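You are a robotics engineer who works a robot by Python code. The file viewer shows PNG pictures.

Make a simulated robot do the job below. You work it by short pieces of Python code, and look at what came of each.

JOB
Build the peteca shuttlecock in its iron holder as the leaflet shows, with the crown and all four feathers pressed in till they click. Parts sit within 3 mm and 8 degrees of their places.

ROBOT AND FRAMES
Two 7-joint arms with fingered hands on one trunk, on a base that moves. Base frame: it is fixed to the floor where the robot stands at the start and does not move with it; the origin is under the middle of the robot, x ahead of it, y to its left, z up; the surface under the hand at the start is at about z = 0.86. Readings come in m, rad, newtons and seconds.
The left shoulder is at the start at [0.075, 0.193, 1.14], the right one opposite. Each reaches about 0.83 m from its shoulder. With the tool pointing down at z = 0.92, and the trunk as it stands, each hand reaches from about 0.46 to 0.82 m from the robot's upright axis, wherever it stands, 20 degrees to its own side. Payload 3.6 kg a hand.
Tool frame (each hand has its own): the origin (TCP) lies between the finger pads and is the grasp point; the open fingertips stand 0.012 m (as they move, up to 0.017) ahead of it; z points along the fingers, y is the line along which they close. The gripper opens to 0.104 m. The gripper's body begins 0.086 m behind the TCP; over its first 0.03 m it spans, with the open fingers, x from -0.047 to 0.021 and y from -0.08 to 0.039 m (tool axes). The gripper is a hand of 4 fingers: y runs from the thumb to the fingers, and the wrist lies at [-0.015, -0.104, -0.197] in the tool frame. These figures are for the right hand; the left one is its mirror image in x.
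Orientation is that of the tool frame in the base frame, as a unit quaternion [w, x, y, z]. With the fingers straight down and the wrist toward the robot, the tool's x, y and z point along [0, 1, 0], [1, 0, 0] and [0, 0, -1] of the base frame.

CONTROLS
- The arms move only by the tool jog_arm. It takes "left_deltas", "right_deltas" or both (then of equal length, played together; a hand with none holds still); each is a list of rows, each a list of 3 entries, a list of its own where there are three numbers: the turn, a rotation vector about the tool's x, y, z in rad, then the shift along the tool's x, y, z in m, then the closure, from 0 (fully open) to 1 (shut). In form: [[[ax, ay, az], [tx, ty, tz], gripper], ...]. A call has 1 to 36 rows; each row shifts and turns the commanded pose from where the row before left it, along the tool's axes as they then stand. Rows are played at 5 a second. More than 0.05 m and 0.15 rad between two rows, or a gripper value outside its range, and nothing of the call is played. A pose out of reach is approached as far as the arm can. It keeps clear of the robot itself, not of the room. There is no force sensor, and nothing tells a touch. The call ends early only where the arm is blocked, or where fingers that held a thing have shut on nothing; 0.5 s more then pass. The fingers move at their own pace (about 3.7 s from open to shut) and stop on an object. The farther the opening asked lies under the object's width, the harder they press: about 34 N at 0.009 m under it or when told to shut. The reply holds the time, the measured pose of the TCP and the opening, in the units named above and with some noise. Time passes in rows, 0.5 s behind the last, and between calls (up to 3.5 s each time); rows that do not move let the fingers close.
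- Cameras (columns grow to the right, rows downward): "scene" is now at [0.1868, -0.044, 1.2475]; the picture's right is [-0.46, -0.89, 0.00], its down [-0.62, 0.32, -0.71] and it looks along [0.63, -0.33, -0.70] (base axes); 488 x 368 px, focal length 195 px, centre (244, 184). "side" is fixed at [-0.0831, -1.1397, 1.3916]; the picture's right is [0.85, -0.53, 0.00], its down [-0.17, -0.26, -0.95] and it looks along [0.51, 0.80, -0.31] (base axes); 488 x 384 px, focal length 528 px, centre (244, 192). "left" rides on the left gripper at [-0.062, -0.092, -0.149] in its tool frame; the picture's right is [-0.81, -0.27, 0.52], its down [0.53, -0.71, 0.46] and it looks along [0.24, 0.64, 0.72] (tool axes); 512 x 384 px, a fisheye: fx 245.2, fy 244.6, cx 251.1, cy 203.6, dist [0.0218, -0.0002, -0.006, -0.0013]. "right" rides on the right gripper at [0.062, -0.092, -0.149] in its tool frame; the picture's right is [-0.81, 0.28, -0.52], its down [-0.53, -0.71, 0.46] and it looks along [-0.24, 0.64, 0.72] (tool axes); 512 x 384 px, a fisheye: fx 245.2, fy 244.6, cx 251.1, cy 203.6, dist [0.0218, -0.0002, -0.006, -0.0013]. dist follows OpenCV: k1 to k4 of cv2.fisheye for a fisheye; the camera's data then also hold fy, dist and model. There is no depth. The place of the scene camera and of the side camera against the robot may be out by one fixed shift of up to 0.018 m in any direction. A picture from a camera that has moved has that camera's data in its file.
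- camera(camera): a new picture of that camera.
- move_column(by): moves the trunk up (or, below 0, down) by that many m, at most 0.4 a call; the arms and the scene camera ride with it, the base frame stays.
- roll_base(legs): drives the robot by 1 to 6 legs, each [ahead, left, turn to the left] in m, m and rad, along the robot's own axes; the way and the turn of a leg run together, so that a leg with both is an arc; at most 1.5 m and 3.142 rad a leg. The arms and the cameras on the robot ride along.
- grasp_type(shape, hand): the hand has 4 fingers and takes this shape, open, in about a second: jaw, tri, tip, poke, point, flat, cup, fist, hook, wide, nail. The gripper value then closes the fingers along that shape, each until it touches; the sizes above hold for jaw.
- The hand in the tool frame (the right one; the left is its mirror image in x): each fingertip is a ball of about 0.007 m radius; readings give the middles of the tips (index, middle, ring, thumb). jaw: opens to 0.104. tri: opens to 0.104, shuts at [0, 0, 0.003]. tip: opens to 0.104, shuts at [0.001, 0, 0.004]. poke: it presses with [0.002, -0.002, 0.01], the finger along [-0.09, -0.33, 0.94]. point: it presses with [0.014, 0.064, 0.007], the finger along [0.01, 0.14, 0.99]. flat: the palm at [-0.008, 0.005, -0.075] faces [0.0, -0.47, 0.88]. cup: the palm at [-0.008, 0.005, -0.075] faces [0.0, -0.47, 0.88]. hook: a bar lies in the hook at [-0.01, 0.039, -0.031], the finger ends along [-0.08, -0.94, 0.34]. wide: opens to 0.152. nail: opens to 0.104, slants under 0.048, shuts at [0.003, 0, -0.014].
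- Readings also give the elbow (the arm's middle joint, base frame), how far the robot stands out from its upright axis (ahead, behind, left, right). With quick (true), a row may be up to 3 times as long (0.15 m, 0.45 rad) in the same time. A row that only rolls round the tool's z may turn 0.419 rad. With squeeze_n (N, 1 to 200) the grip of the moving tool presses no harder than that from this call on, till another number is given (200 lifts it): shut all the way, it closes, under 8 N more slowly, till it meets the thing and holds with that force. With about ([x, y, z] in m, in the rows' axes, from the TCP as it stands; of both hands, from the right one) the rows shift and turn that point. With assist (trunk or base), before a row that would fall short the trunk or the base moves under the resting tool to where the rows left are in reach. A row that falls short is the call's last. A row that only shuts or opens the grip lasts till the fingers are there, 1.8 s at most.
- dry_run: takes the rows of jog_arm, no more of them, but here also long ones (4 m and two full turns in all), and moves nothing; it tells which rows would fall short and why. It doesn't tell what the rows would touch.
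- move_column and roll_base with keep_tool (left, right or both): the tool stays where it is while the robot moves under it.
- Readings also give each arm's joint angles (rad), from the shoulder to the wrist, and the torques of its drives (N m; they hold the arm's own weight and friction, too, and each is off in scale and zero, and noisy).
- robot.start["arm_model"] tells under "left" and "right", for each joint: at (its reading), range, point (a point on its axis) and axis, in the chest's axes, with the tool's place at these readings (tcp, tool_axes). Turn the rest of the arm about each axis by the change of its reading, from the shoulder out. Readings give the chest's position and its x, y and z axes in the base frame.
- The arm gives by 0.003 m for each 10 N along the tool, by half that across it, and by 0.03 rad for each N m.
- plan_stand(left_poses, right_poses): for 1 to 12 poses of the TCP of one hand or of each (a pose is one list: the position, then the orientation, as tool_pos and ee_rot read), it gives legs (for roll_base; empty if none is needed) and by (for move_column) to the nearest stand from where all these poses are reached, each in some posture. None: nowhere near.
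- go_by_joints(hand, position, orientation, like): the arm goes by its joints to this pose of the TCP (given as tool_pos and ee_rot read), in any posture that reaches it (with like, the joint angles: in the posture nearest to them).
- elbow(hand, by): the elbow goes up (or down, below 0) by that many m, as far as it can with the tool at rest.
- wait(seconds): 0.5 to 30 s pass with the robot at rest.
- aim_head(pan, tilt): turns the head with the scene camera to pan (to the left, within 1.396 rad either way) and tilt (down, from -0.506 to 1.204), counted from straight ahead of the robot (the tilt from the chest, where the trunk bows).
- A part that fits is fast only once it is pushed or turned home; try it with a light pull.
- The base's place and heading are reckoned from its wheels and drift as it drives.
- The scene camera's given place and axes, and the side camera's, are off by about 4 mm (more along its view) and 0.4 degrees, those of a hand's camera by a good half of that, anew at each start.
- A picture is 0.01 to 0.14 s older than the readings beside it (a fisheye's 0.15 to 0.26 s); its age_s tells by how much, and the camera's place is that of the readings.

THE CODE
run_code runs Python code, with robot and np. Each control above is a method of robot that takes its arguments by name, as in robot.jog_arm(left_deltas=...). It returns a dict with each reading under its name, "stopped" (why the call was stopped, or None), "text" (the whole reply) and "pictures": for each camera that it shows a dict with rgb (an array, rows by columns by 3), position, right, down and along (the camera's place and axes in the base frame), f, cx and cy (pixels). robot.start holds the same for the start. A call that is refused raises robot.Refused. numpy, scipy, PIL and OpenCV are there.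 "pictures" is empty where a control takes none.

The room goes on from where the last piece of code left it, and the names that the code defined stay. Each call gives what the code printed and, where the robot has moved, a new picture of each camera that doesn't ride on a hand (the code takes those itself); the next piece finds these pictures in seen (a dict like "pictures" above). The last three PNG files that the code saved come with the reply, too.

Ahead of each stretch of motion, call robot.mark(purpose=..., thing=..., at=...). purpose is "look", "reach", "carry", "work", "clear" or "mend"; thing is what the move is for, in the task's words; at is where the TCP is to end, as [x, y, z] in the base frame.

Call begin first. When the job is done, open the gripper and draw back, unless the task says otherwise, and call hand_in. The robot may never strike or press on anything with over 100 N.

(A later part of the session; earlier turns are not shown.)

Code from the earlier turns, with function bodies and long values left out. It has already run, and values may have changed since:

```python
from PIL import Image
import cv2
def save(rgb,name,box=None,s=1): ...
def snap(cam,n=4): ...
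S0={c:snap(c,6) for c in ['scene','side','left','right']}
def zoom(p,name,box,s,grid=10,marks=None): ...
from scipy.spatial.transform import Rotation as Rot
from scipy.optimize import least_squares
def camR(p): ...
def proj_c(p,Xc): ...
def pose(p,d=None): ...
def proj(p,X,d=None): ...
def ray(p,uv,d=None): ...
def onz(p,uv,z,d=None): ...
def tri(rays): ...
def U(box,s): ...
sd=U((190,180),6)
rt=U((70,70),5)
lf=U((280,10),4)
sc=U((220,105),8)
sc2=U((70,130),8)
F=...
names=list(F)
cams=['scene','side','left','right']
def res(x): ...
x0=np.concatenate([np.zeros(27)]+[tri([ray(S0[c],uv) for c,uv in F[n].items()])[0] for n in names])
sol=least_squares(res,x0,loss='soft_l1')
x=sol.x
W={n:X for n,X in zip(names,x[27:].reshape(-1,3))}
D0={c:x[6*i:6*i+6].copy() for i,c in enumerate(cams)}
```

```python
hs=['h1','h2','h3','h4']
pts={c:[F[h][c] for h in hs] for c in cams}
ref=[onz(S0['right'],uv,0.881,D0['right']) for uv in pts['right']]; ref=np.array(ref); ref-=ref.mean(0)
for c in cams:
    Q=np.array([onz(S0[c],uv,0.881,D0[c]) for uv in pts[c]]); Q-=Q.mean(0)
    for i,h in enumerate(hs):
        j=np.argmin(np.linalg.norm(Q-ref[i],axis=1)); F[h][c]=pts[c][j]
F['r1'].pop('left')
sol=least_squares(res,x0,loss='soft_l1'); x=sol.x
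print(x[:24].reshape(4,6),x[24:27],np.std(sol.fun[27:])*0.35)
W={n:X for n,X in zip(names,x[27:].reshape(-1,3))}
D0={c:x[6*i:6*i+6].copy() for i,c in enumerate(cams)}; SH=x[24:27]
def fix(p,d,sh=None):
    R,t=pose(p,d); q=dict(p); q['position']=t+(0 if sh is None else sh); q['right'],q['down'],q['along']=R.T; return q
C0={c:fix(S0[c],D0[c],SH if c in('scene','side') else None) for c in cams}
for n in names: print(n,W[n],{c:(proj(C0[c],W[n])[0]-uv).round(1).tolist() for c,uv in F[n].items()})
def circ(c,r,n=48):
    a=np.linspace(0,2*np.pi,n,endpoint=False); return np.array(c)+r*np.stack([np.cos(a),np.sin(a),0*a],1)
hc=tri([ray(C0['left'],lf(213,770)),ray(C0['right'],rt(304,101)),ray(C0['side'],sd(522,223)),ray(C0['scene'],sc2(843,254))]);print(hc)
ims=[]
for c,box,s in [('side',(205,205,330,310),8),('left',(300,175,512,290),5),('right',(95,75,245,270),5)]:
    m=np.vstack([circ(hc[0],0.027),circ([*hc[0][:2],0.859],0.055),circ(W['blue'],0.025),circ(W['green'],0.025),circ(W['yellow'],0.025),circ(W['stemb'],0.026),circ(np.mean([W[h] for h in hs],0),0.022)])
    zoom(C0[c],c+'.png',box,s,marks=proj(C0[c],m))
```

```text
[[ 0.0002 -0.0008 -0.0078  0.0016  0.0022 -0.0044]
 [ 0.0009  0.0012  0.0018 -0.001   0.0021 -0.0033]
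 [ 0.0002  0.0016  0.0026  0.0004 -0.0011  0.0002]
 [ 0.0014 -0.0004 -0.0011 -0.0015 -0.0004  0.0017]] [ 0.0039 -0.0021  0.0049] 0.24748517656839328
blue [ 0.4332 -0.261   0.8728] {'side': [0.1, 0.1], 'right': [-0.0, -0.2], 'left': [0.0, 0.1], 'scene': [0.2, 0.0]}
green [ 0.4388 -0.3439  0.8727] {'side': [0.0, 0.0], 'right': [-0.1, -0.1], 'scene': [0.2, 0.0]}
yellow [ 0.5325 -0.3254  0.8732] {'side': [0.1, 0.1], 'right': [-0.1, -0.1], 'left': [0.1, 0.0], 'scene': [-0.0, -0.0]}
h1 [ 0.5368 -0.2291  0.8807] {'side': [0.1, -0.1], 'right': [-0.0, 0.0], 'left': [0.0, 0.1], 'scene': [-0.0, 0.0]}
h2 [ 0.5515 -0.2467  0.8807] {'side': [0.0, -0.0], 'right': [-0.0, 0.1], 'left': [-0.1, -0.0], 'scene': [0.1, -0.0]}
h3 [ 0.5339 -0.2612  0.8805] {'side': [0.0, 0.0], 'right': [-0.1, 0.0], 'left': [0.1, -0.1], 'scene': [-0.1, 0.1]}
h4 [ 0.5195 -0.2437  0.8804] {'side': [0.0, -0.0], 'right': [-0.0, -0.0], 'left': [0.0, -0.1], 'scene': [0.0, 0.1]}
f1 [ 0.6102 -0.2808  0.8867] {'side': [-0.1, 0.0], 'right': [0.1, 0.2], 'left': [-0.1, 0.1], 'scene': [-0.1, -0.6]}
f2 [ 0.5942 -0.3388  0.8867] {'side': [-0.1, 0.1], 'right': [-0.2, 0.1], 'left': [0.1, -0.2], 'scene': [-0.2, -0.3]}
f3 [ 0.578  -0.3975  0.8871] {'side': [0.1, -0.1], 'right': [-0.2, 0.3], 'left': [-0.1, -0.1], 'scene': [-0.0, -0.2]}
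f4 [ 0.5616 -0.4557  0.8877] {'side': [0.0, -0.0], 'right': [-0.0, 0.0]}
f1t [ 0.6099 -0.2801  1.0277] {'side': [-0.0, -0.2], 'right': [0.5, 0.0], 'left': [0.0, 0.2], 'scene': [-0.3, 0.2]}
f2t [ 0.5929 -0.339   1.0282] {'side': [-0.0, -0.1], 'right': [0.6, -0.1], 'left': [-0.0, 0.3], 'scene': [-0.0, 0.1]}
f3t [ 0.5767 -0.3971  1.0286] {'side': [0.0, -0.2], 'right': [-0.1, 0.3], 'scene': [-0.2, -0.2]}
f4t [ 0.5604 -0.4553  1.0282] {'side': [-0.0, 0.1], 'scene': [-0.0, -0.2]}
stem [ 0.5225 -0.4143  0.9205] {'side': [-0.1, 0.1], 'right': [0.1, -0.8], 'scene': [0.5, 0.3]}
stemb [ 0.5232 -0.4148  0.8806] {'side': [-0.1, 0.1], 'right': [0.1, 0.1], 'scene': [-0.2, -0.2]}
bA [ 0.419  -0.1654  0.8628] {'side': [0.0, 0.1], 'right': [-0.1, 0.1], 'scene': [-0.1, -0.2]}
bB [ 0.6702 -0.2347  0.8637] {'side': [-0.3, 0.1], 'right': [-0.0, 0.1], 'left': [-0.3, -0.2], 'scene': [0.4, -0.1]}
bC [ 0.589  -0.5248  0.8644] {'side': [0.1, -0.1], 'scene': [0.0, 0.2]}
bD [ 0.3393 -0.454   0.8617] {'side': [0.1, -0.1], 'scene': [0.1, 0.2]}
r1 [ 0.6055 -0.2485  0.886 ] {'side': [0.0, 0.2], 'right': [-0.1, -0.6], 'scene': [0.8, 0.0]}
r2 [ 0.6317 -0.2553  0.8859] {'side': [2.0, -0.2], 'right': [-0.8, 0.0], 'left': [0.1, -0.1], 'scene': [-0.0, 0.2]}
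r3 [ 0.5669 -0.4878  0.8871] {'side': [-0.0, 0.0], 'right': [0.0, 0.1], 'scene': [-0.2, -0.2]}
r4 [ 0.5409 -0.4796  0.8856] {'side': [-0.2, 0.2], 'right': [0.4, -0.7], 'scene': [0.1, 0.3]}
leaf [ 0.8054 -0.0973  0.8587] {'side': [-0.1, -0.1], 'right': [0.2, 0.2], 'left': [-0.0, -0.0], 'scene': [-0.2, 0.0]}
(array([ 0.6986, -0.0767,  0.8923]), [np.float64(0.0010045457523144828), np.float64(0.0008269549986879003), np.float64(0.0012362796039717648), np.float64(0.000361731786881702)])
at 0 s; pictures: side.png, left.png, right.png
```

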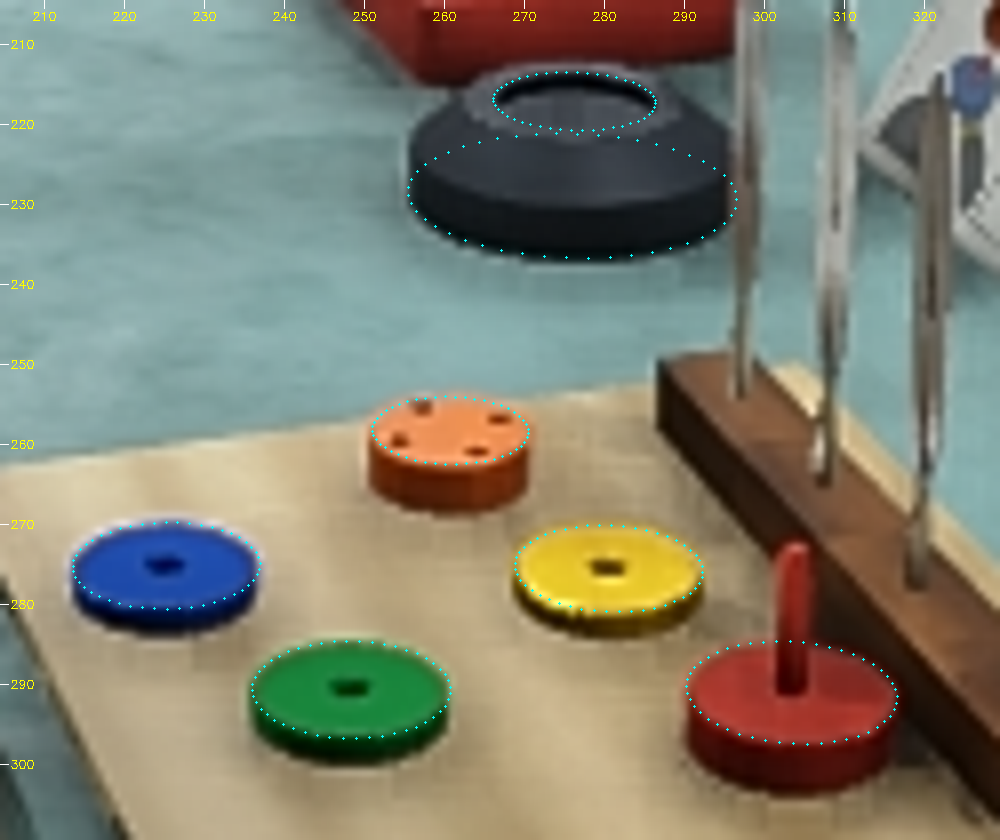

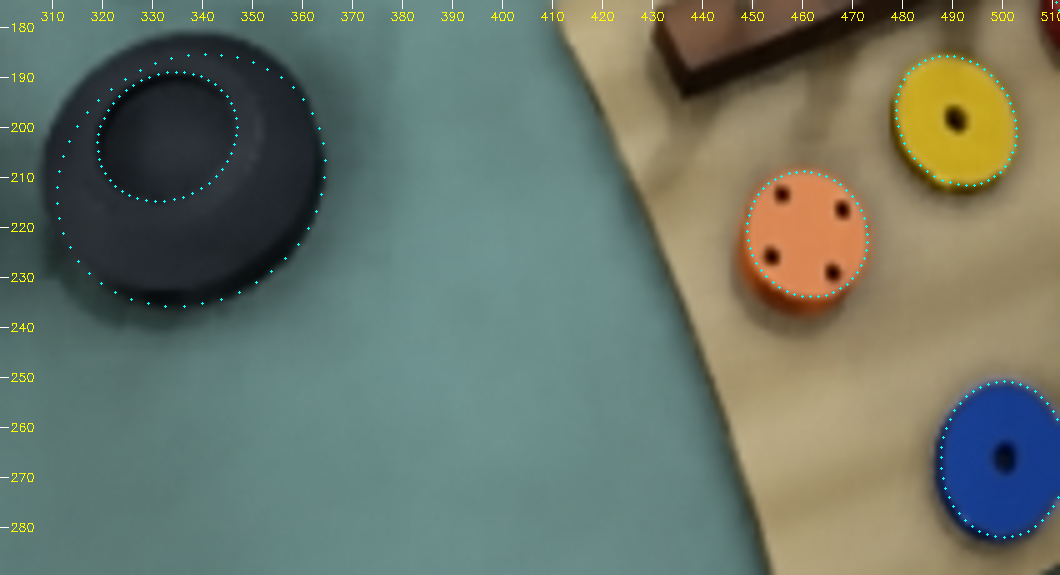

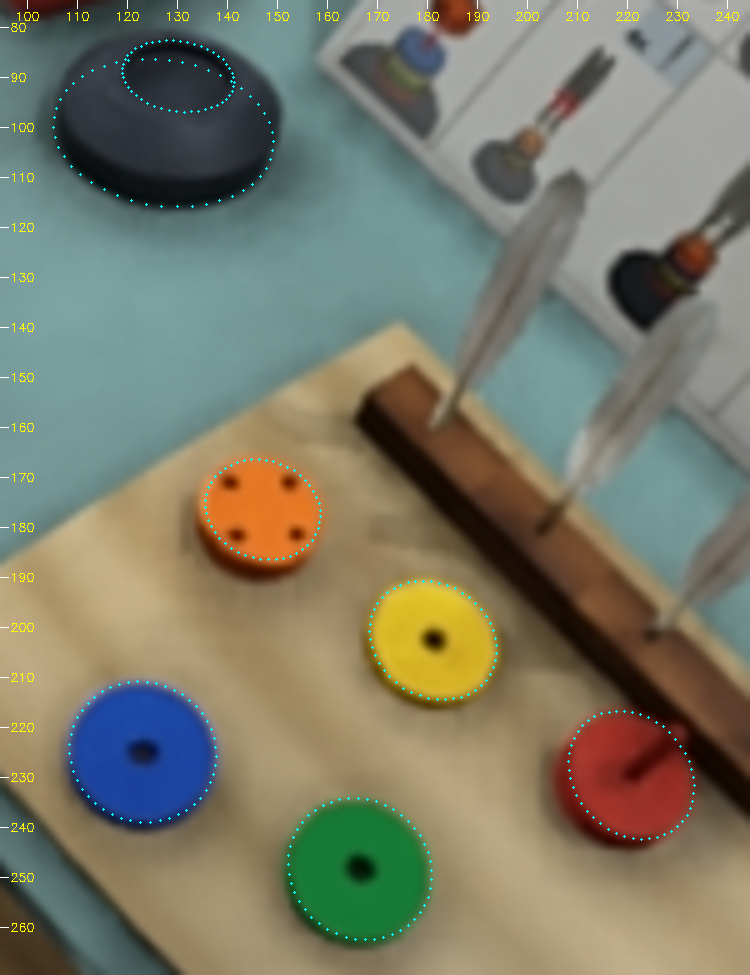

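```python
for uv in [sc2(72,374),sc2(180,177),sc2(590,128),sc2(560,318)]: print('tray',onz(C0['scene'],uv,0.89))
print(tri([ray(C0['scene'],sc2(72,374)),ray(C0['side'],sd(313,60))]))
sb=U((300,110),5); sa=U((150,35),6)
print('leaf TL',tri([ray(C0['scene'],sa(45,108)),ray(C0['side'],sb(335,75))]))
print('leaf TR',tri([ray(C0['scene'],sa(815,76)),ray(C0['side'],sb(890,280))]))
print('leaf BR',onz(C0['side'],sb(490,935),0.86))
print('table',onz(C0['side'],(236,368),0.86),onz(C0['side'],(487,323),0.86),onz(C0['scene'],(0,277),0.86),onz(C0['scene'],(380,207),0.86))
zoom(C0['side'],'a.png',(130,40,290,210),6)
zoom(C0['scene'],'b.png',(320,0,488,150),6)
zoom(C0['scene'],'c.png',(20,0,150,140),6)
```

```text
tray [0.7558 0.179  0.89  ]
tray [0.8735 0.1494 0.89  ]
tray [ 0.836  -0.0022  0.89  ]
tray [0.7106 0.0239 0.89  ]
(array([0.7495, 0.1769, 0.8922]), [np.float64(0.0015395803040815237), np.float64(0.001539580304081283)])
leaf TL (array([ 0.9464, -0.1354,  1.1258]), [np.float64(0.000665995300532697), np.float64(0.0006659953005327506)])
leaf TR (array([ 0.8383, -0.5452,  1.1249]), [np.float64(0.0006449193831540855), np.float64(0.0006449193831536028)])
leaf BR [ 0.6951 -0.5048  0.86  ]
table [ 0.2969 -0.528   0.86  ] [ 0.761  -0.6611  0.86  ] [0.5317 0.3105 0.86  ] [ 0.3061 -0.5103  0.86  ]
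at 0 s; pictures: a.png, b.png, c.png
```

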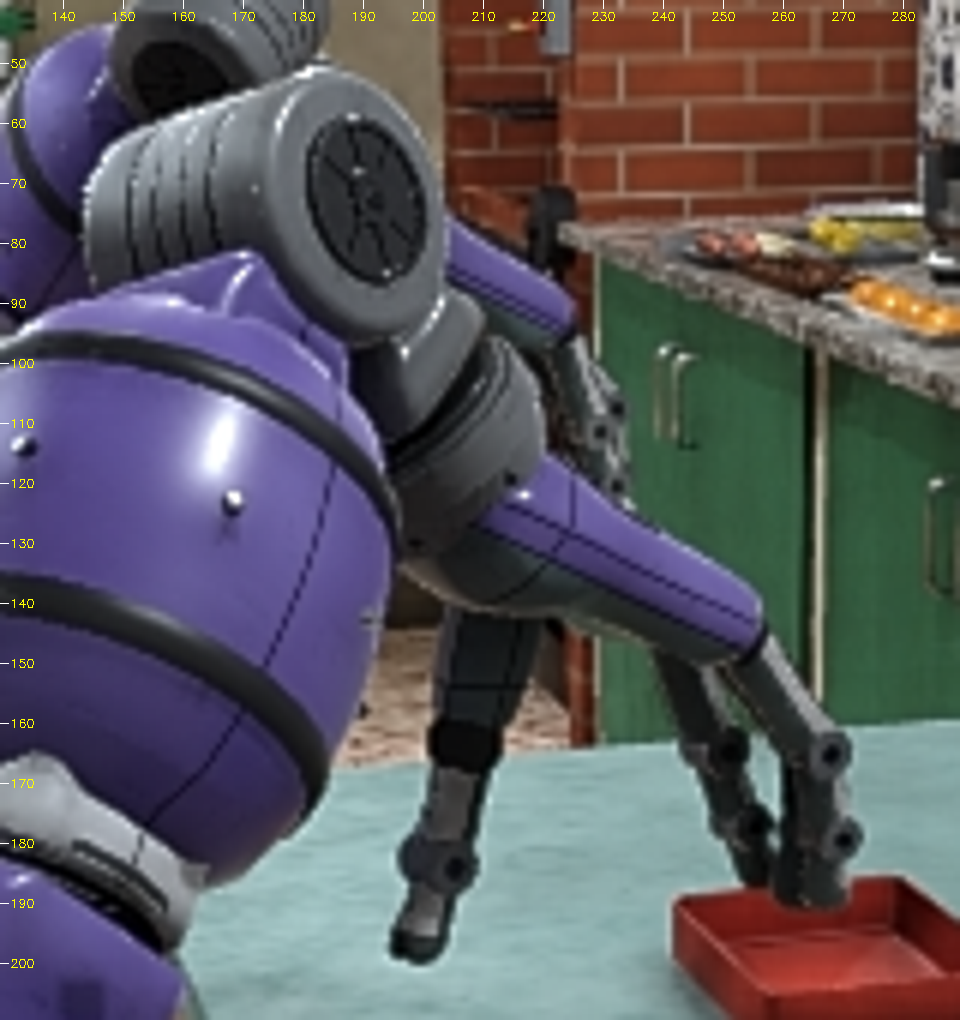

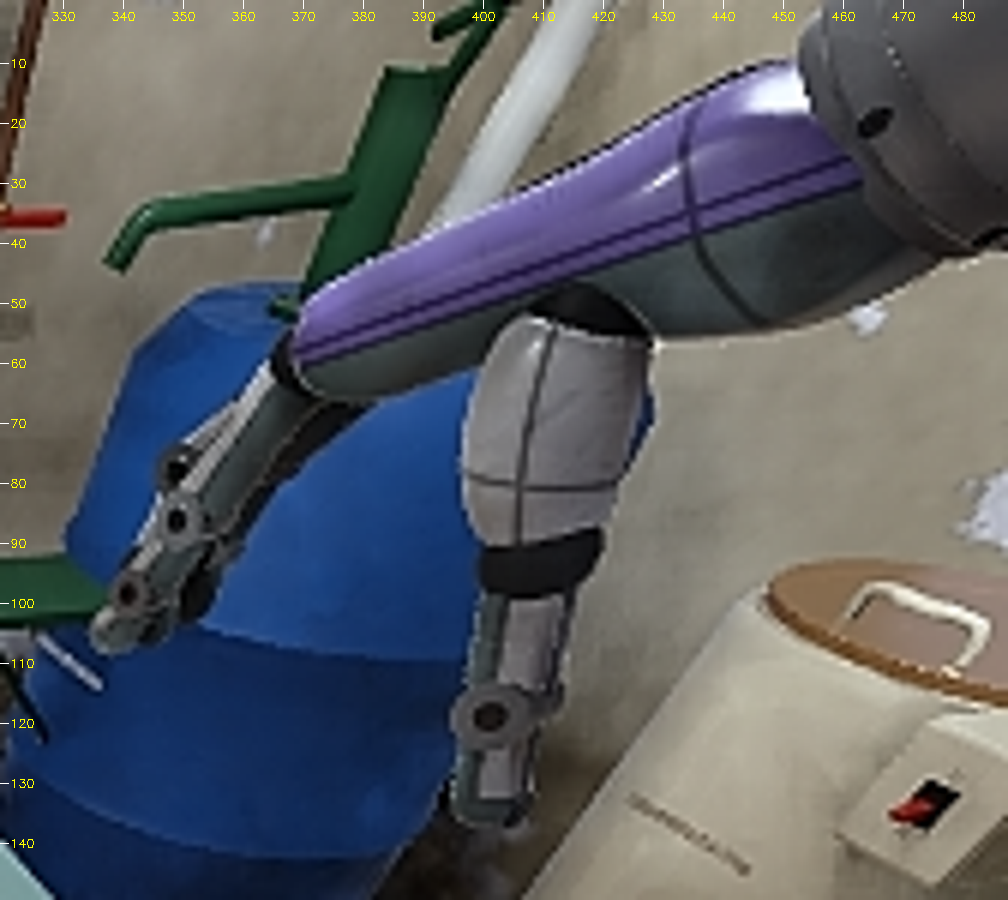

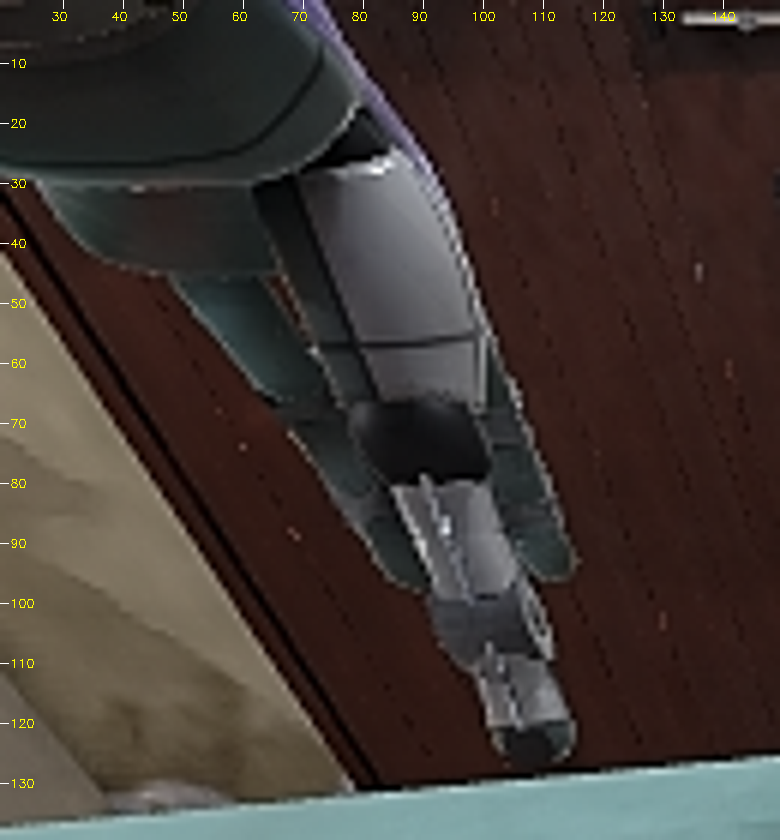

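```python
from scipy.spatial.transform import Slerp
def q2R(q): return Rot.from_quat([q[1],q[2],q[3],q[0]]).as_matrix()
def R2q(R): q=Rot.from_matrix(R).as_quat(); return [q[3],q[0],q[1],q[2]]
RD=np.array([[0,1,0],[1,0,0],[0,0,-1.]])
def Rz(d): return Rot.from_euler('z',d,degrees=True).as_matrix()
def Rtool(yaw,ty=0,tx=0): return Rz(yaw)@RD@Rot.from_euler('y',ty,degrees=True).as_matrix()@Rot.from_euler('x',tx,degrees=True).as_matrix()
last=robot.start
CMD={h:[np.array(last[h+'_tool_pos'],float),q2R(last[h+'_ee_rot']),0.0] for h in('left','right')}
def path(h,wps,v=0.04,w=0.13,blend=0.03,vend=None,nmin=1,start=None):
    """wps: (pos,R,grip); corners rounded, eased speed; returns list of poses"""
    s0=start or CMD[h]
    P=[s0[0]];Rs=[s0[1]];G=[s0[2]]
    for p,R,g in wps:
        P.append(P[-1] if p is None else np.array(p,float));Rs.append(Rs[-1] if R is None else R);G.append(G[-1] if g is None else g)
    P=np.array(P);G=np.array(G);RR=Rot.from_matrix(np.array(Rs))
    L=[max(np.linalg.norm(P[i+1]-P[i]),(RR[i].inv()*RR[i+1]).magnitude()*v/w,1e-5) for i in range(len(P)-1)]
    T=np.r_[0,np.cumsum(L)]; sl=Slerp(T,RR)
    lin=lambda t:np.array([np.interp(t,T,P[:,k]) for k in range(3)])
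    def pos(t):
        for i in range(1,len(T)-1):
            b=min(blend,L[i-1]/2,L[i]/2)
            if abs(t-T[i])<b:
                u=(t-T[i]+b)/(2*b); return (1-u)**2*lin(T[i]-b)+2*u*(1-u)*P[i]+u*u*lin(T[i]+b)
        return lin(t)
    ve=vend or v*0.35
    ts=[];t=0
    while t<T[-1]-1e-9:
        st=min(v,v*0.35+0.7*t,ve+0.4*(T[-1]-t),T[-1]/nmin); t+=st; ts.append(t)
    ts=np.minimum(np.array(ts)*T[-1]/ts[-1],T[-1])
    return [(pos(t),sl(t).as_matrix(),float(np.interp(t,T,G))) for t in ts]
def rows(h,ps,start=None):
    p,R,_=start or CMD[h]; out=[]
    for q,Q,g in ps:
        out.append([Rot.from_matrix(R.T@Q).as_rotvec().tolist(),(R.T@(q-p)).tolist(),float(np.clip(g,0,1))]); p,R=q,Q
    return out
def show(h='right'):
    r=last; e=Rot.from_matrix(CMD[h][1].T@q2R(r[h+'_ee_rot'])).as_rotvec()
    print(h,'t',r['t'],'stop',r['stopped'],'pos',np.array(r[h+'_tool_pos']),'err mm',((np.array(r[h+'_tool_pos'])-CMD[h][0])*1000).round(1),'rot err deg',np.degrees(e).round(2),'w',r[h+'_grip_width'])
    print('  tips',np.array(r[h+'_fingertips']).tolist(),'\n  q',np.array(r[h+'_joint angles']),'tau',np.array(r[h+'_joint torques']))
def play(right=None,left=None,**kw):
    global last
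    ps={k:list(v) for k,v in (('right',right),('left',left)) if v}
    n=max(len(v) for v in ps.values())
    for k in ps: ps[k]+= [ps[k][-1]]*(n-len(ps[k]))
    for i in range(0,n,36):
        a={k+'_deltas':rows(k,v[i:i+36]) for k,v in ps.items()}
        last=robot.jog_arm(**a,**kw)
        for k,v in ps.items(): CMD[k]=list(v[i:i+36][-1])
        if last['stopped']: print('STOPPED',last['text']); break
    for k in ps: show(k)
    return last
def dry(h,poses,start=None):
    r=robot.dry_run(**{h+'_deltas':rows(h,poses,start)}); return r['text']
AM=robot.start['arm_model']
def fk(h,q,rd=None):
    rd=rd or last; m=AM[h]; R=np.eye(3); t=np.zeros(3); pts=[];axs=[]
    for i in range(7):
        p=np.array(m['point'][i]);a=np.array(m['axis'][i]);a=a/np.linalg.norm(a); pts.append(R@p+t); axs.append(R@a)
        Ri=Rot.from_rotvec(a*(q[i]-m['at'][i])).as_matrix(); t=t+R@(p-Ri@p); R=R@Ri
    C=np.array(rd['chest axes']).T; c=np.array(rd['chest position'])
    return C@(R@np.array(m['tcp'])+t)+c, C@R@np.array(m['tool_axes']).T, np.array(pts)@C.T+c, np.array(axs)@C.T
def ik(h,p,R,q0=None,dz=0):
    q0=np.array(last[h+'_joint angles']) if q0 is None else q0; rg=np.array(AM[h]['range'])
    f=lambda q:(lambda a:np.r_[(a[0]+[0,0,dz]-p)*10,Rot.from_matrix(a[1].T@R).as_rotvec(),(q-q0)*0.01])(fk(h,q))
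    s=least_squares(f,np.clip(q0,rg[:,0]+.02,rg[:,1]-.02),bounds=(rg[:,0]+.01,rg[:,1]-.01)); return s.x,np.linalg.norm(s.fun[:6])
print(fk('right',last['right_joint angles'])[:2])
H=np.array([0.6986,-0.0767,0.892]); YA=74.5; YF=-15.5
seq=[([.50,-.41,1.0],Rtool(YA,-10)),([.523,-.415,.885],Rtool(YA,-10)),([.50,-.38,.95],Rtool(YA,-10)),([.55,-.15,.96],Rtool(YA)),([.70,-.077,.96],Rtool(YA)),([.70,-.077,.90],Rtool(YA)),([.70,-.077,.96],Rtool(YA)),([.433,-.261,.95],Rtool(YA)),([.433,-.261,.88],Rtool(YA)),([.70,-.077,.96],Rtool(YA-10)),([.70,-.077,1.06],Rtool(30)),([.61,-.28,1.06],Rtool(YF)),([.70,-.077,1.13],Rtool(YF)),([.56,-.456,1.13],Rtool(YF)),([.56,-.456,1.02],Rtool(YF))]
print(dry('right',[(np.array(p),R,0.) for p,R in seq]))
q=None
for p,R in seq:
    q,e=ik('right',np.array(p),R,q); print(p,q.round(2),round(e,4),fk('right',q)[2][[3,5]].round(2).tolist())
print(Rtool(YA,-10))
```

```text
(array([ 0.3715, -0.3841,  1.1129]), array([[-0.0003,  1.    ,  0.0011],
       [ 1.    ,  0.0003,  0.0001],
       [ 0.0001,  0.0011, -1.    ]]))
right hand would fall short: row 5, 6, 7 (row 5: the arm is stretched; short by 0.009 m and 0.0 rad; another posture of the arm reaches the last pose; with assist the robot looks for a place from which the rows are in reach)
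right fingertips at the last pose, as now bent (base frame): [[0.619, -0.467, 1.017], [0.615, -0.483, 1.016], [0.611, -0.5, 1.02], [0.504, -0.441, 1.018]]
[0.5, -0.41, 1.0] [ 1.3   0.92  0.04  1.42  1.47 -1.95 -1.18] 0.0004 [[0.23, -0.44, 1.03], [0.45, -0.51, 1.2]]
[0.523, -0.415, 0.885] [ 1.12  0.85  0.02  1.29  1.38 -1.74 -1.4 ] 0.0 [[0.22, -0.43, 0.99], [0.48, -0.51, 1.08]]
[0.5, -0.38, 0.95] [ 1.12  0.88  0.07  1.54  1.46 -1.83 -1.16] 0.0 [[0.21, -0.43, 0.99], [0.45, -0.48, 1.15]]
[0.55, -0.15, 0.96] [ 1.41  0.44 -0.29  1.57  1.23 -1.85 -0.68] 0.0001 [[0.32, -0.32, 0.98], [0.54, -0.25, 1.16]]
[0.7, -0.077, 0.96] [ 2.04  0.02 -0.45  0.2   1.06 -1.44 -1.23] 0.0328 [[0.39, -0.19, 1.15], [0.68, -0.18, 1.16]]
[0.7, -0.077, 0.9] [ 1.94  0.02 -0.44  0.19  1.05 -1.35 -1.3 ] 0.0383 [[0.39, -0.19, 1.12], [0.68, -0.18, 1.1]]
[0.7, -0.077, 0.96] [ 2.04  0.02 -0.44  0.19  1.05 -1.44 -1.24] 0.0327 [[0.39, -0.19, 1.15], [0.68, -0.18, 1.16]]
[0.433, -0.261, 0.95] [ 1.02  0.68  0.12  1.95  1.47 -2.   -0.68] 0.0002 [[0.22, -0.39, 0.94], [0.42, -0.37, 1.15]]
[0.433, -0.261, 0.88] [ 0.84  0.65  0.12  1.93  1.36 -1.88 -0.85] 0.0 [[0.18, -0.38, 0.91], [0.42, -0.37, 1.08]]
[0.7, -0.077, 0.96] [ 1.87  0.06 -0.33  0.56  0.88 -1.5  -0.94] 0.0009 [[0.39, -0.2, 1.1], [0.67, -0.18, 1.16]]
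[0.7, -0.077, 1.06] [ 1.86  0.06 -0.33  0.99  0.57 -1.63 -0.17] 0.0002 [[0.39, -0.2, 1.09], [0.62, -0.14, 1.26]]
[0.61, -0.28, 1.06] [ 1.59  0.46 -0.24  1.65  0.38 -2.    0.41] 0.0001 [[0.34, -0.32, 1.03], [0.51, -0.27, 1.26]]
[0.7, -0.077, 1.13] [ 2.05 -0.05 -0.47  0.89  0.18 -1.79  0.58] 0.0003 [[0.39, -0.16, 1.15], [0.6, -0.06, 1.33]]
[0.56, -0.456, 1.13] [ 1.94  0.16  0.67  1.43 -0.55 -2.   -0.67] 0.0004 [[0.38, -0.26, 1.12], [0.46, -0.44, 1.33]]
[0.56, -0.456, 1.02] [ 1.68  0.07  0.79  1.6  -0.46 -1.88 -0.72] 0.0 [[0.37, -0.24, 1.03], [0.46, -0.44, 1.22]]
[[-0.949   0.2672  0.1673]
 [ 0.2632  0.9636 -0.0464]
 [-0.1736  0.     -0.9848]]
at 0 s; pictures: scene, side
```

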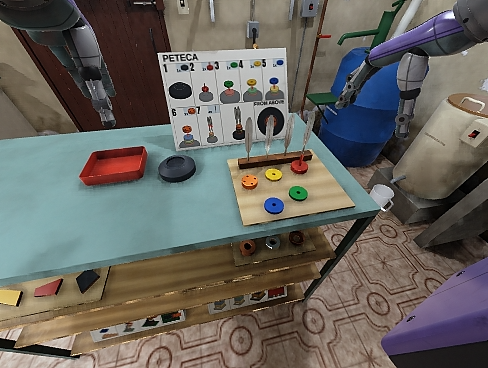

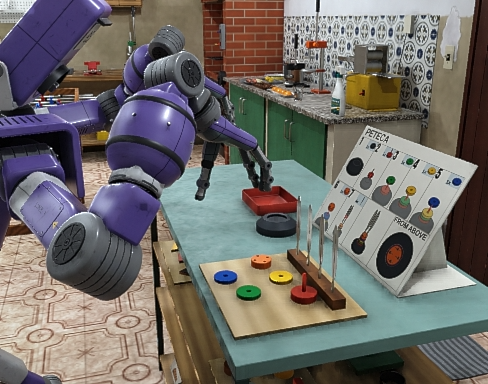

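```python
# camera in tool
def cam_in_tool(h,p,rd):
    R=q2R(rd[h+'_ee_rot']); return R.T@camR(p), R.T@(p['position']-np.array(rd[h+'_tool_pos']))
CT={h:cam_in_tool(h,S0[h],robot.start) for h in('left','right')}
print(CT)
def handpts(h,p,R):
    s=1 if h=='right' else -1
    a=np.array([[.006,.059,.003,.01],[-.028,.06,0,.01],[0,-.06,.002,.01],[0,-.055,-.04,.014],[.008,-.045,-.08,.022],[.008,.06,-.035,.012],[-.035,.06,-.035,.012],[.005,.03,-.07,.02],[-.03,.03,-.07,.02],[-.012,-.02,-.105,.04],[-.015,-.065,-.14,.045],[-.015,-.104,-.197,.06],[.062,-.092,-.149,.025]])
    a[:,0]*=s; return a[:,:3]@R.T+p,a[:,3]
tgt=np.array([H[0],H[1],0.93])
obs=[handpts('right',np.array([H[0],H[1],z]),Rtool(y)) for y,z in[(30,.9),(30,.97),(45,.93),(45,.97),(YF,1.06),(YF,1.12),(10,1.0)]]
OP=np.vstack([o[0] for o in obs]);OR=np.concatenate([o[1] for o in obs])
def ev(x):
    p=x[:3];R=Rot.from_rotvec(x[3:]).as_matrix()@RD
    Rc=R@CT['left'][0];c=p+R@CT['left'][1]
    uv=proj_c(S0['left'],(tgt-c)@Rc)[0]; P,r=handpts('left',p,R)
    cl=(np.linalg.norm(P[:,None]-OP[None],axis=2)-r[:,None]-OR[None]).min(); zc=(P[:,2]-r).min()
    return p,R,c,uv,cl,zc
def f(x):
    p,R,c,uv,cl,zc=ev(x)
    return np.r_[(c-[.63,.07,1.01])/[.03,.02,.015],(uv-[425,240])/[15,40],min(cl-.055,0)/.003,min(zc-.93,0)/.003,x[3:]/0.6]
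s=least_squares(f,np.r_[.78,.08,.98,0,-.6,0]); pL,RL,c,uv,cl,zc=ev(s.x)
print(pL,RL,c,uv,cl,zc,np.linalg.norm(c-tgt),np.degrees(s.x[3:]))
q,e=ik('left',pL,RL);print(q,e,fk('left',q)[2])
print(dry('left',path('left',[(pL,RL,0)])))
```

```text
{'left': (array([[-0.8107,  0.5318,  0.245 ],
       [-0.2728, -0.7132,  0.6457],
       [ 0.5181,  0.4566,  0.7233]]), array([-0.0614, -0.0923, -0.1488])), 'right': (array([[-0.8097, -0.5331, -0.2453],
       [ 0.2731, -0.7123,  0.6466],
       [-0.5194,  0.4566,  0.7223]]), array([ 0.0613, -0.0911, -0.1473]))}
[0.7766 0.0248 0.986 ] [[ 0.5703  0.5761  0.5856]
 [ 0.8168 -0.3217 -0.479 ]
 [-0.0875  0.7514 -0.654 ]] [0.6013 0.0756 1.0193] [436.8116 239.4118] 0.05454290515077903 0.929589792860356 0.2016060583677794 [-19.426  -45.8498 -30.5878]
[ 1.5035  0.285  -0.6706  1.0822  1.2952 -0.3648 -0.4741] 0.0010298617688668764 [[0.0759 0.1249 1.1405]
 [0.0759 0.1929 1.1405]
 [0.1503 0.2192 1.0902]
 [0.341  0.2633 0.989 ]
 [0.4354 0.2423 0.9892]
 [0.6094 0.165  1.0353]
 [0.6542 0.1334 1.0314]]
every row is in reach
left fingertips at the last pose, as now bent (base frame): [[0.809, 0.0, 1.028], [0.82, 0.013, 1.027], [0.828, 0.029, 1.029], [0.745, 0.043, 0.941]]
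at 0 s; pictures: scene, side
```

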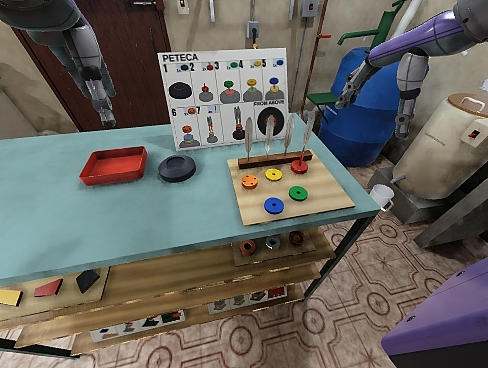

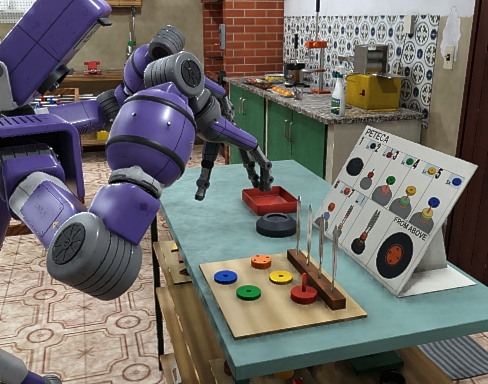

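```python
RED=np.array([0.5225,-0.4145,0.8806])
Rr=Rtool(80,-12)
pre=RED+Rr@np.array([0.002,0,-0.075])
robot.mark(purpose='reach',thing='red base',at=pre.tolist())
last=robot.grasp_type(shape='tri',hand='right'); show()
g=lambda w:1-w/0.104
pr=path('right',[(RED+Rr@np.array([0.03,0,-0.15]),Rr,g(0.072)),(pre,Rr,g(0.072))])
pl=path('left',[(pL+[0,0.005,0.003],RL,0)])
print(len(pr),len(pl))
play(right=pr,left=pl)
def look(n=3,cs=('left','right')):
    o={c:snap(c,n) for c in cs}; o['rd']=last; o['cmd']={h:[np.copy(a) for a in CMD[h]] for h in CMD}; LOG.append(o); return o
LOG=[]
o=look(); save(np.hstack([o['left']['rgb'],o['right']['rgb']]),'a.png',None,1.9)
for h in('left','right'): print(cam_in_tool(h,o[h],last)[1], CMD[h][1].T@(o[h]['position']-CMD[h][0]))
print(last['text'])
```

```text
right t 0.9 stop None pos [ 0.37   -0.3839  1.1131] err mm [0. 0. 0.] rot err deg [0. 0. 0.] w 0.1022
  tips [[0.0095, 0.0583, 0.003], [-0.0092, 0.059, 0.0043], [-0.0243, -0.008, -0.0496], [-0.0003, -0.0592, 0.0024]] 
  q [ 0.532  1.374  0.82   2.185  1.538 -1.799  0.478] tau [ 4.52 12.66  5.35 -1.17 -0.38  0.49  0.01]
15 10
right t 4.4 stop None pos [ 0.5075 -0.4135  0.9527] err mm [ 2.3 -2.  -0.8] rot err deg [-0.16 -0.32 -0.05] w 0.0738
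  tips [[0.0092, 0.0425, 0.0046], [-0.0095, 0.0433, 0.0041], [-0.0241, -0.0065, -0.0551], [-0.0005, -0.0433, 0.0026]] 
  q [-0.265  1.941  0.499  1.365  2.59  -1.108 -1.744] tau [ 8.86  9.46  6.84 -1.93  0.45  0.04  0.09]
left t 4.4 stop None pos [0.7773 0.0302 0.9886] err mm [ 0.7  0.4 -0.4] rot err deg [0.06 0.27 0.07] w 0.1036
  tips [[-0.0058, 0.0577, 0.0029], [0.0113, 0.0587, 0.0035], [0.0276, 0.0601, 0.0001], [-0.0004, -0.0581, 0.0013]] 
  q [ 1.84   0.471 -1.435  1.082  1.066  0.021  0.377] tau [15.69  0.29  9.11  2.37  0.11  0.75  0.16]
[-0.0629 -0.0921 -0.1489] [-0.0627 -0.092  -0.1483]
[ 0.0609 -0.0919 -0.1472] [ 0.0592 -0.094  -0.1452]
t: 4.4
left_tool_pos: [0.7773, 0.0302, 0.9886]
left_ee_rot: [0.384, 0.798, 0.437, 0.158]
left_grip_width: 0.1036
left_shape: jaw
left_fingertips: [[-0.0058, 0.0577, 0.0029], [0.0113, 0.0587, 0.0035], [0.0276, 0.0601, 0.0001], [-0.0004, -0.0581, 0.0013]]
left_joint angles: [1.84, 0.471, -1.435, 1.082, 1.066, 0.021, 0.377]
left_joint torques: [15.69, 0.29, 9.11, 2.37, 0.11, 0.75, 0.16]
left_elbow: [0.3603, 0.3101, 1.0707]
right_tool_pos: [0.5075, -0.4135, 0.9527]
right_ee_rot: [0.107, 0.086, 0.99, -0.008]
right_grip_width: 0.0738
right_shape: tri
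right_fingertips: [[0.0092, 0.0425, 0.0046], [-0.0095, 0.0433, 0.0041], [-0.0241, -0.0065, -0.0551], [-0.0005, -0.0433, 0.0026]]
right_joint angles: [-0.265, 1.941, 0.499, 1.365, 2.59, -1.108, -1.744]
right_joint torques: [8.86, 9.46, 6.84, -1.93, 0.45, 0.04, 0.09]
right_elbow: [0.1852, -0.4765, 1.2111]
left joints allow a turn about the tool's z of: [0.0, 0.0]
right joints allow a turn about the tool's z of: [1.047, -1.745]
trunk travel left (down, up): [-0.374, 0.162]
robot x, y, heading: [-0.0043, 0.002, -0.004]
stands out: [0.839, 0.266, 0.378, 0.593]
chest position: [0.0584, 0.0002, 1.1508]
chest axes: [[0.8648, 0.0, -0.5022], [0.0, 1.0, 0.0001], [0.5022, -0.0001, 0.8648]]
head pan, tilt: [-0.48, 0.777]
at 4 s; pictures: scene, side, a.png
```

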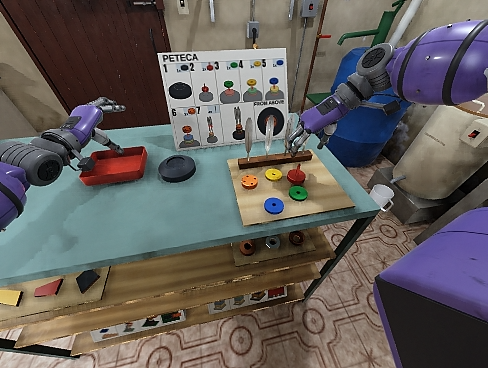

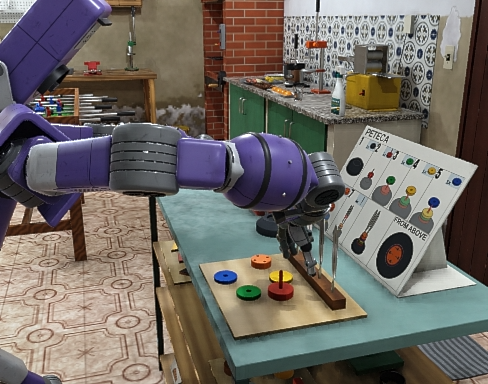

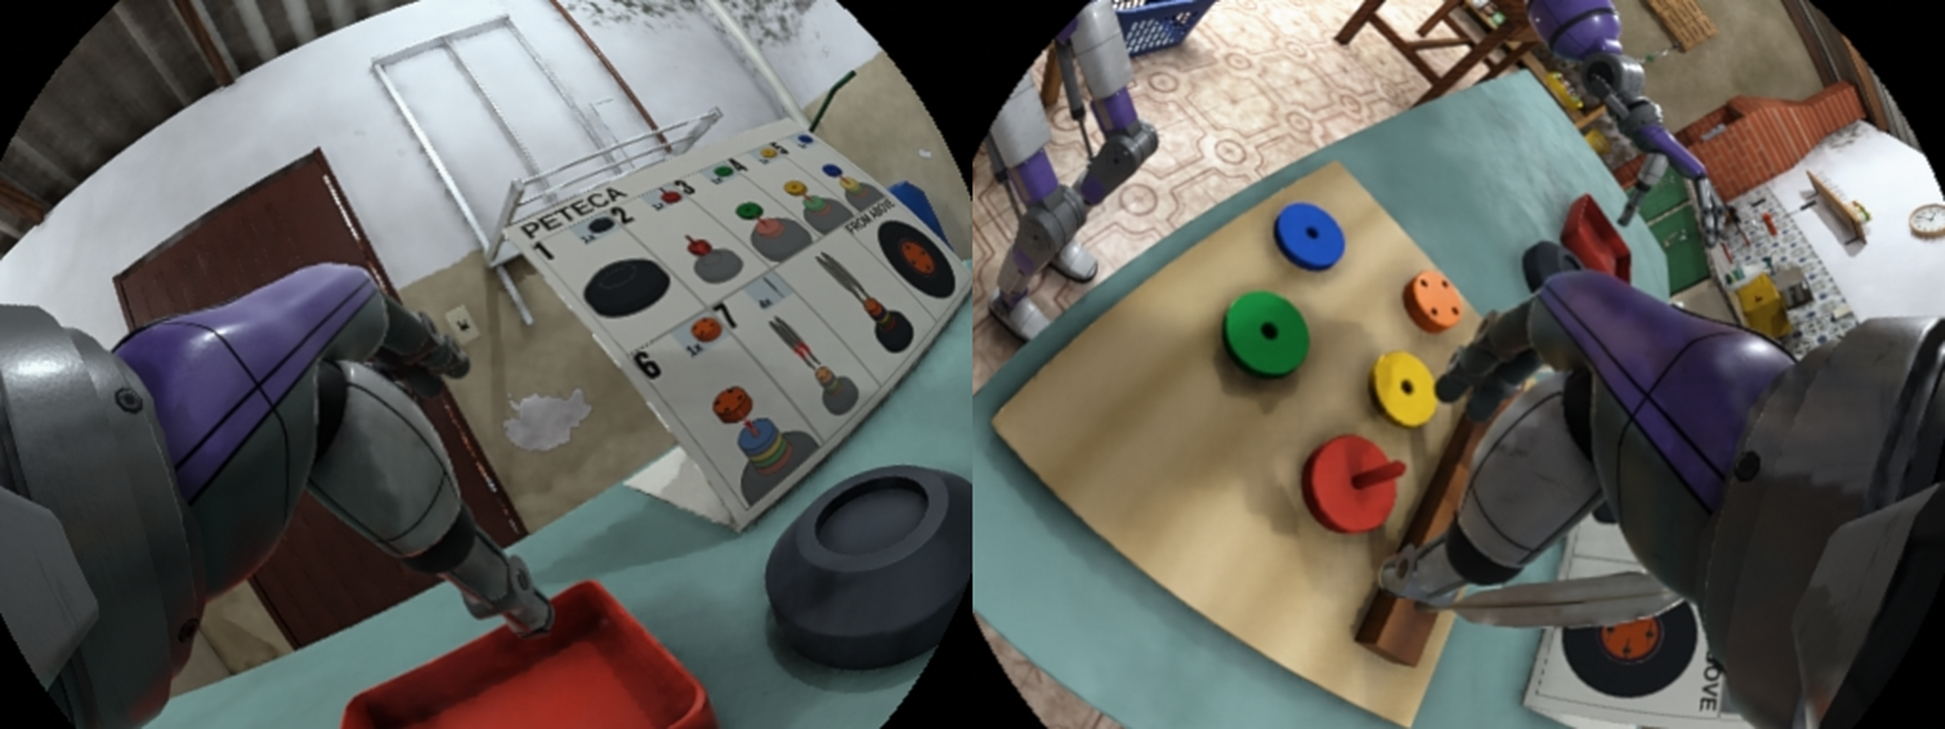

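```python
S1={c:snap(c,4) for c in ['scene','side']}
C1={c:fix(S1[c],D0[c],SH) for c in S1}
for c in('left','right'): C1[c]=fix(o[c],D0[c])
allp=np.array([W[n] for n in names])
zoom(C1['side'],'a.png',(190,180,380,345),6,marks=proj(C1['side'],allp))
m=np.vstack([allp,circ(W['blue'],0.025),circ(W['green'],0.025),circ(W['yellow'],0.025),circ(W['stemb'],0.026)])
zoom(C1['right'],'b.png',(110,90,290,360),5,marks=proj(C1['right'],m))
zoom(C1['left'],'c.png',(380,230,512,360),8,marks=proj(C1['left'],np.vstack([circ(H,0.027),circ(H-[0,0,.008],0.027),circ(H-[0,0,.032],0.055),[W['leaf']]])))
for i in range(3):
    r=robot.camera(camera='right'); print(r.keys(),r['pictures']['right']['position'])
```

```text
dict_keys(['stopped', 'text', 'taken', 'pictures']) [ 0.4021 -0.4887  1.0833]
dict_keys(['stopped', 'text', 'taken', 'pictures']) [ 0.4021 -0.4887  1.0833]
dict_keys(['stopped', 'text', 'taken', 'pictures']) [ 0.4021 -0.4887  1.0833]
at 4 s; pictures: a.png, b.png, c.png
```

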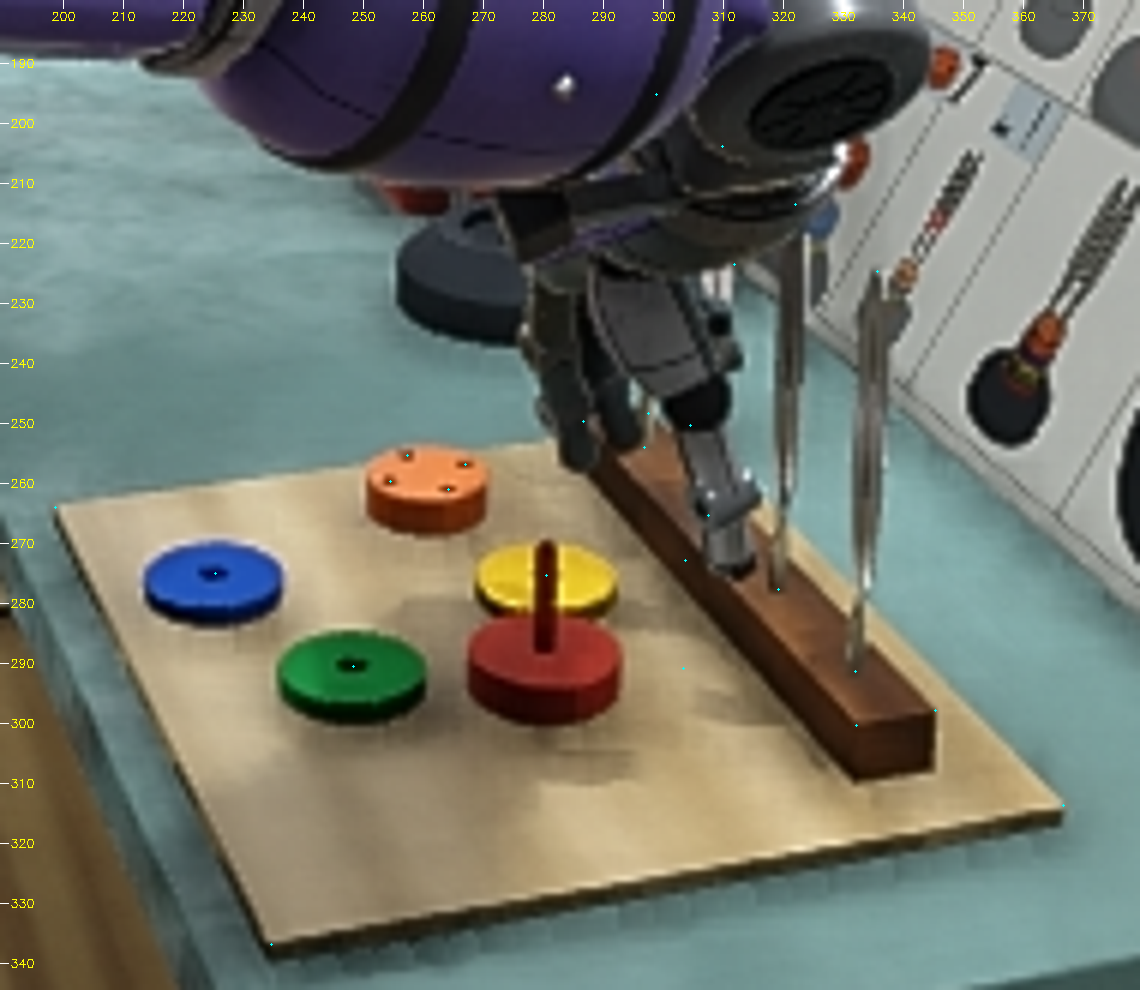

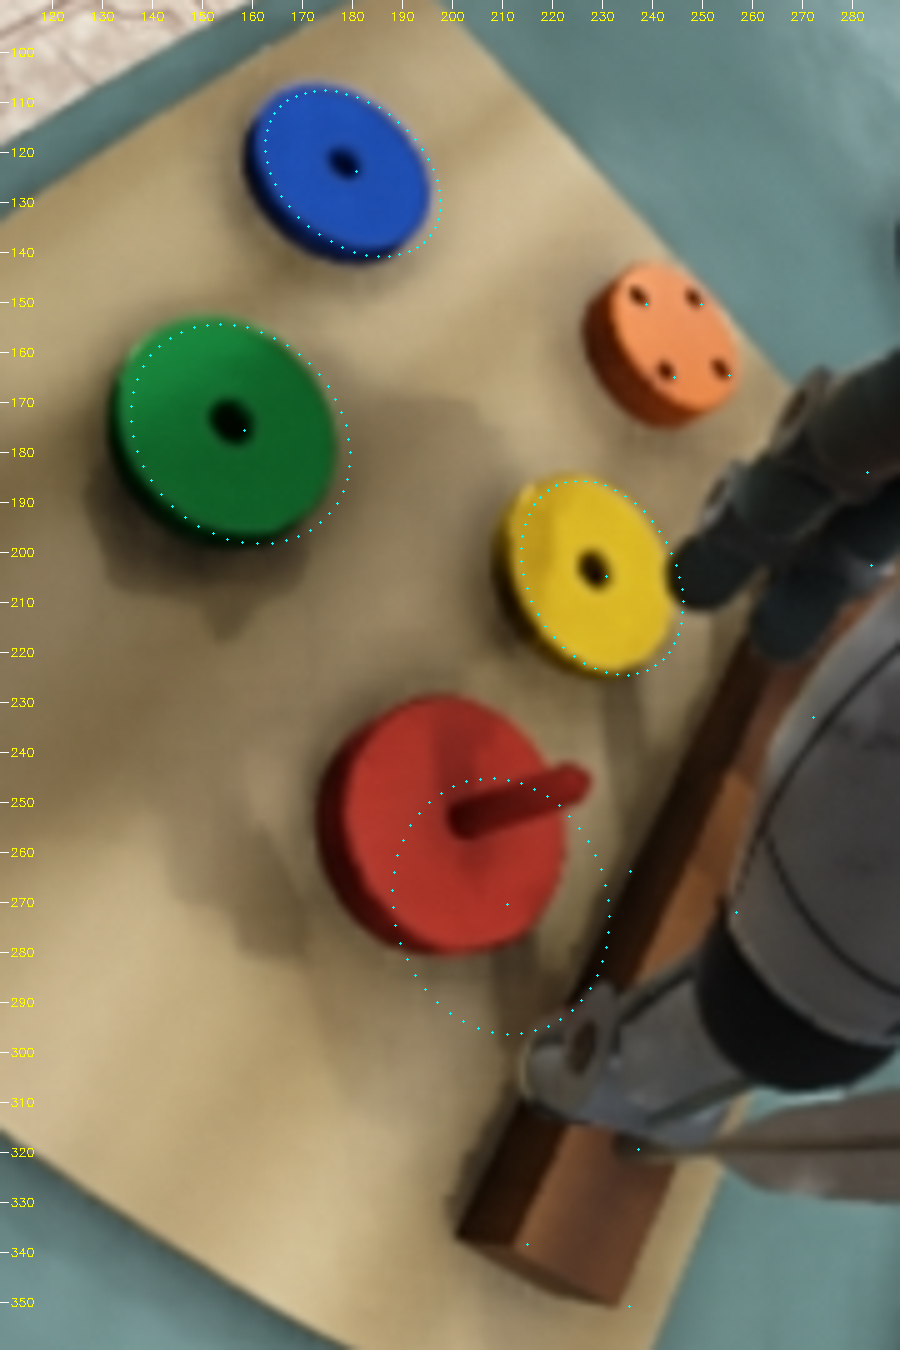

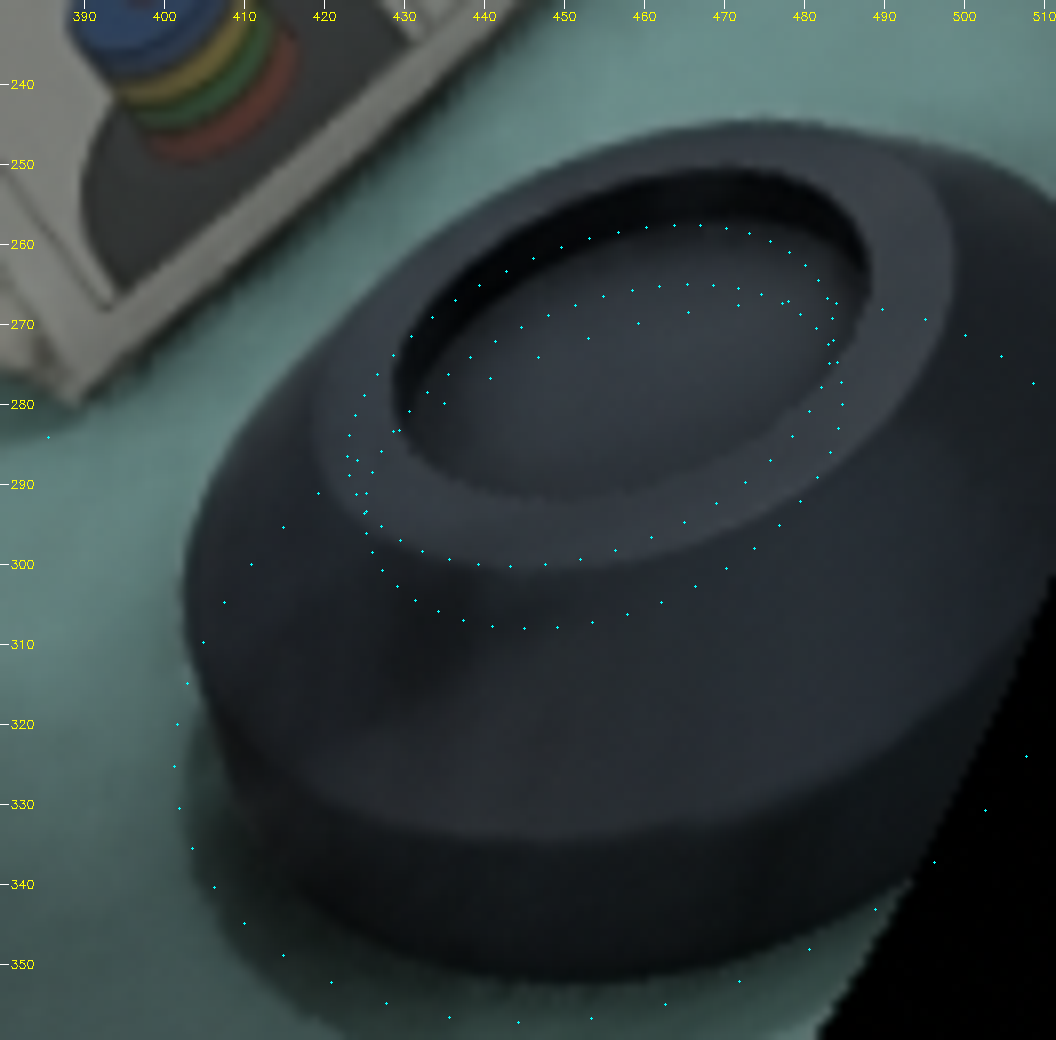

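```python
o_old=o
o=look(4)
for c in('left','right'): print(o_old[c]['position'],o[c]['position'],o_old[c]['along'],o[c]['along']); C1[c]=fix(o[c],D0[c])
zoom(C1['right'],'b.png',(110,90,290,360),5,marks=proj(C1['right'],m))
zoom(C1['left'],'c.png',(250,55,512,384),4,marks=proj(C1['left'],np.vstack([circ(H,0.027),circ(H-[0,0,.032],0.055),[W['leaf'],[0.9464, -0.1354,  1.1258],[0.8383, -0.5452,  1.1249]]])))
print(tri([ray(C1['side'],sd(546,650)),ray(C1['right'],U((110,90),5)(461,820))]))
zoom(C1['scene'],'a.png',(220,105,360,230),8,marks=proj(C1['scene'],allp))
```

```text
[0.601  0.0792 1.0223] [0.601  0.0792 1.0223] [ 0.9361 -0.3514 -0.01  ] [ 0.9361 -0.3514 -0.01  ]
[ 0.4021 -0.4887  1.0833] [ 0.4021 -0.4887  1.0833] [ 0.4968  0.5685 -0.6557] [ 0.4968  0.5685 -0.6557]
(array([ 0.4889, -0.4041,  0.8955]), [np.float64(0.012165083999671575), np.float64(0.012165083999671637)])
at 4 s; pictures: b.png, c.png, a.png
```

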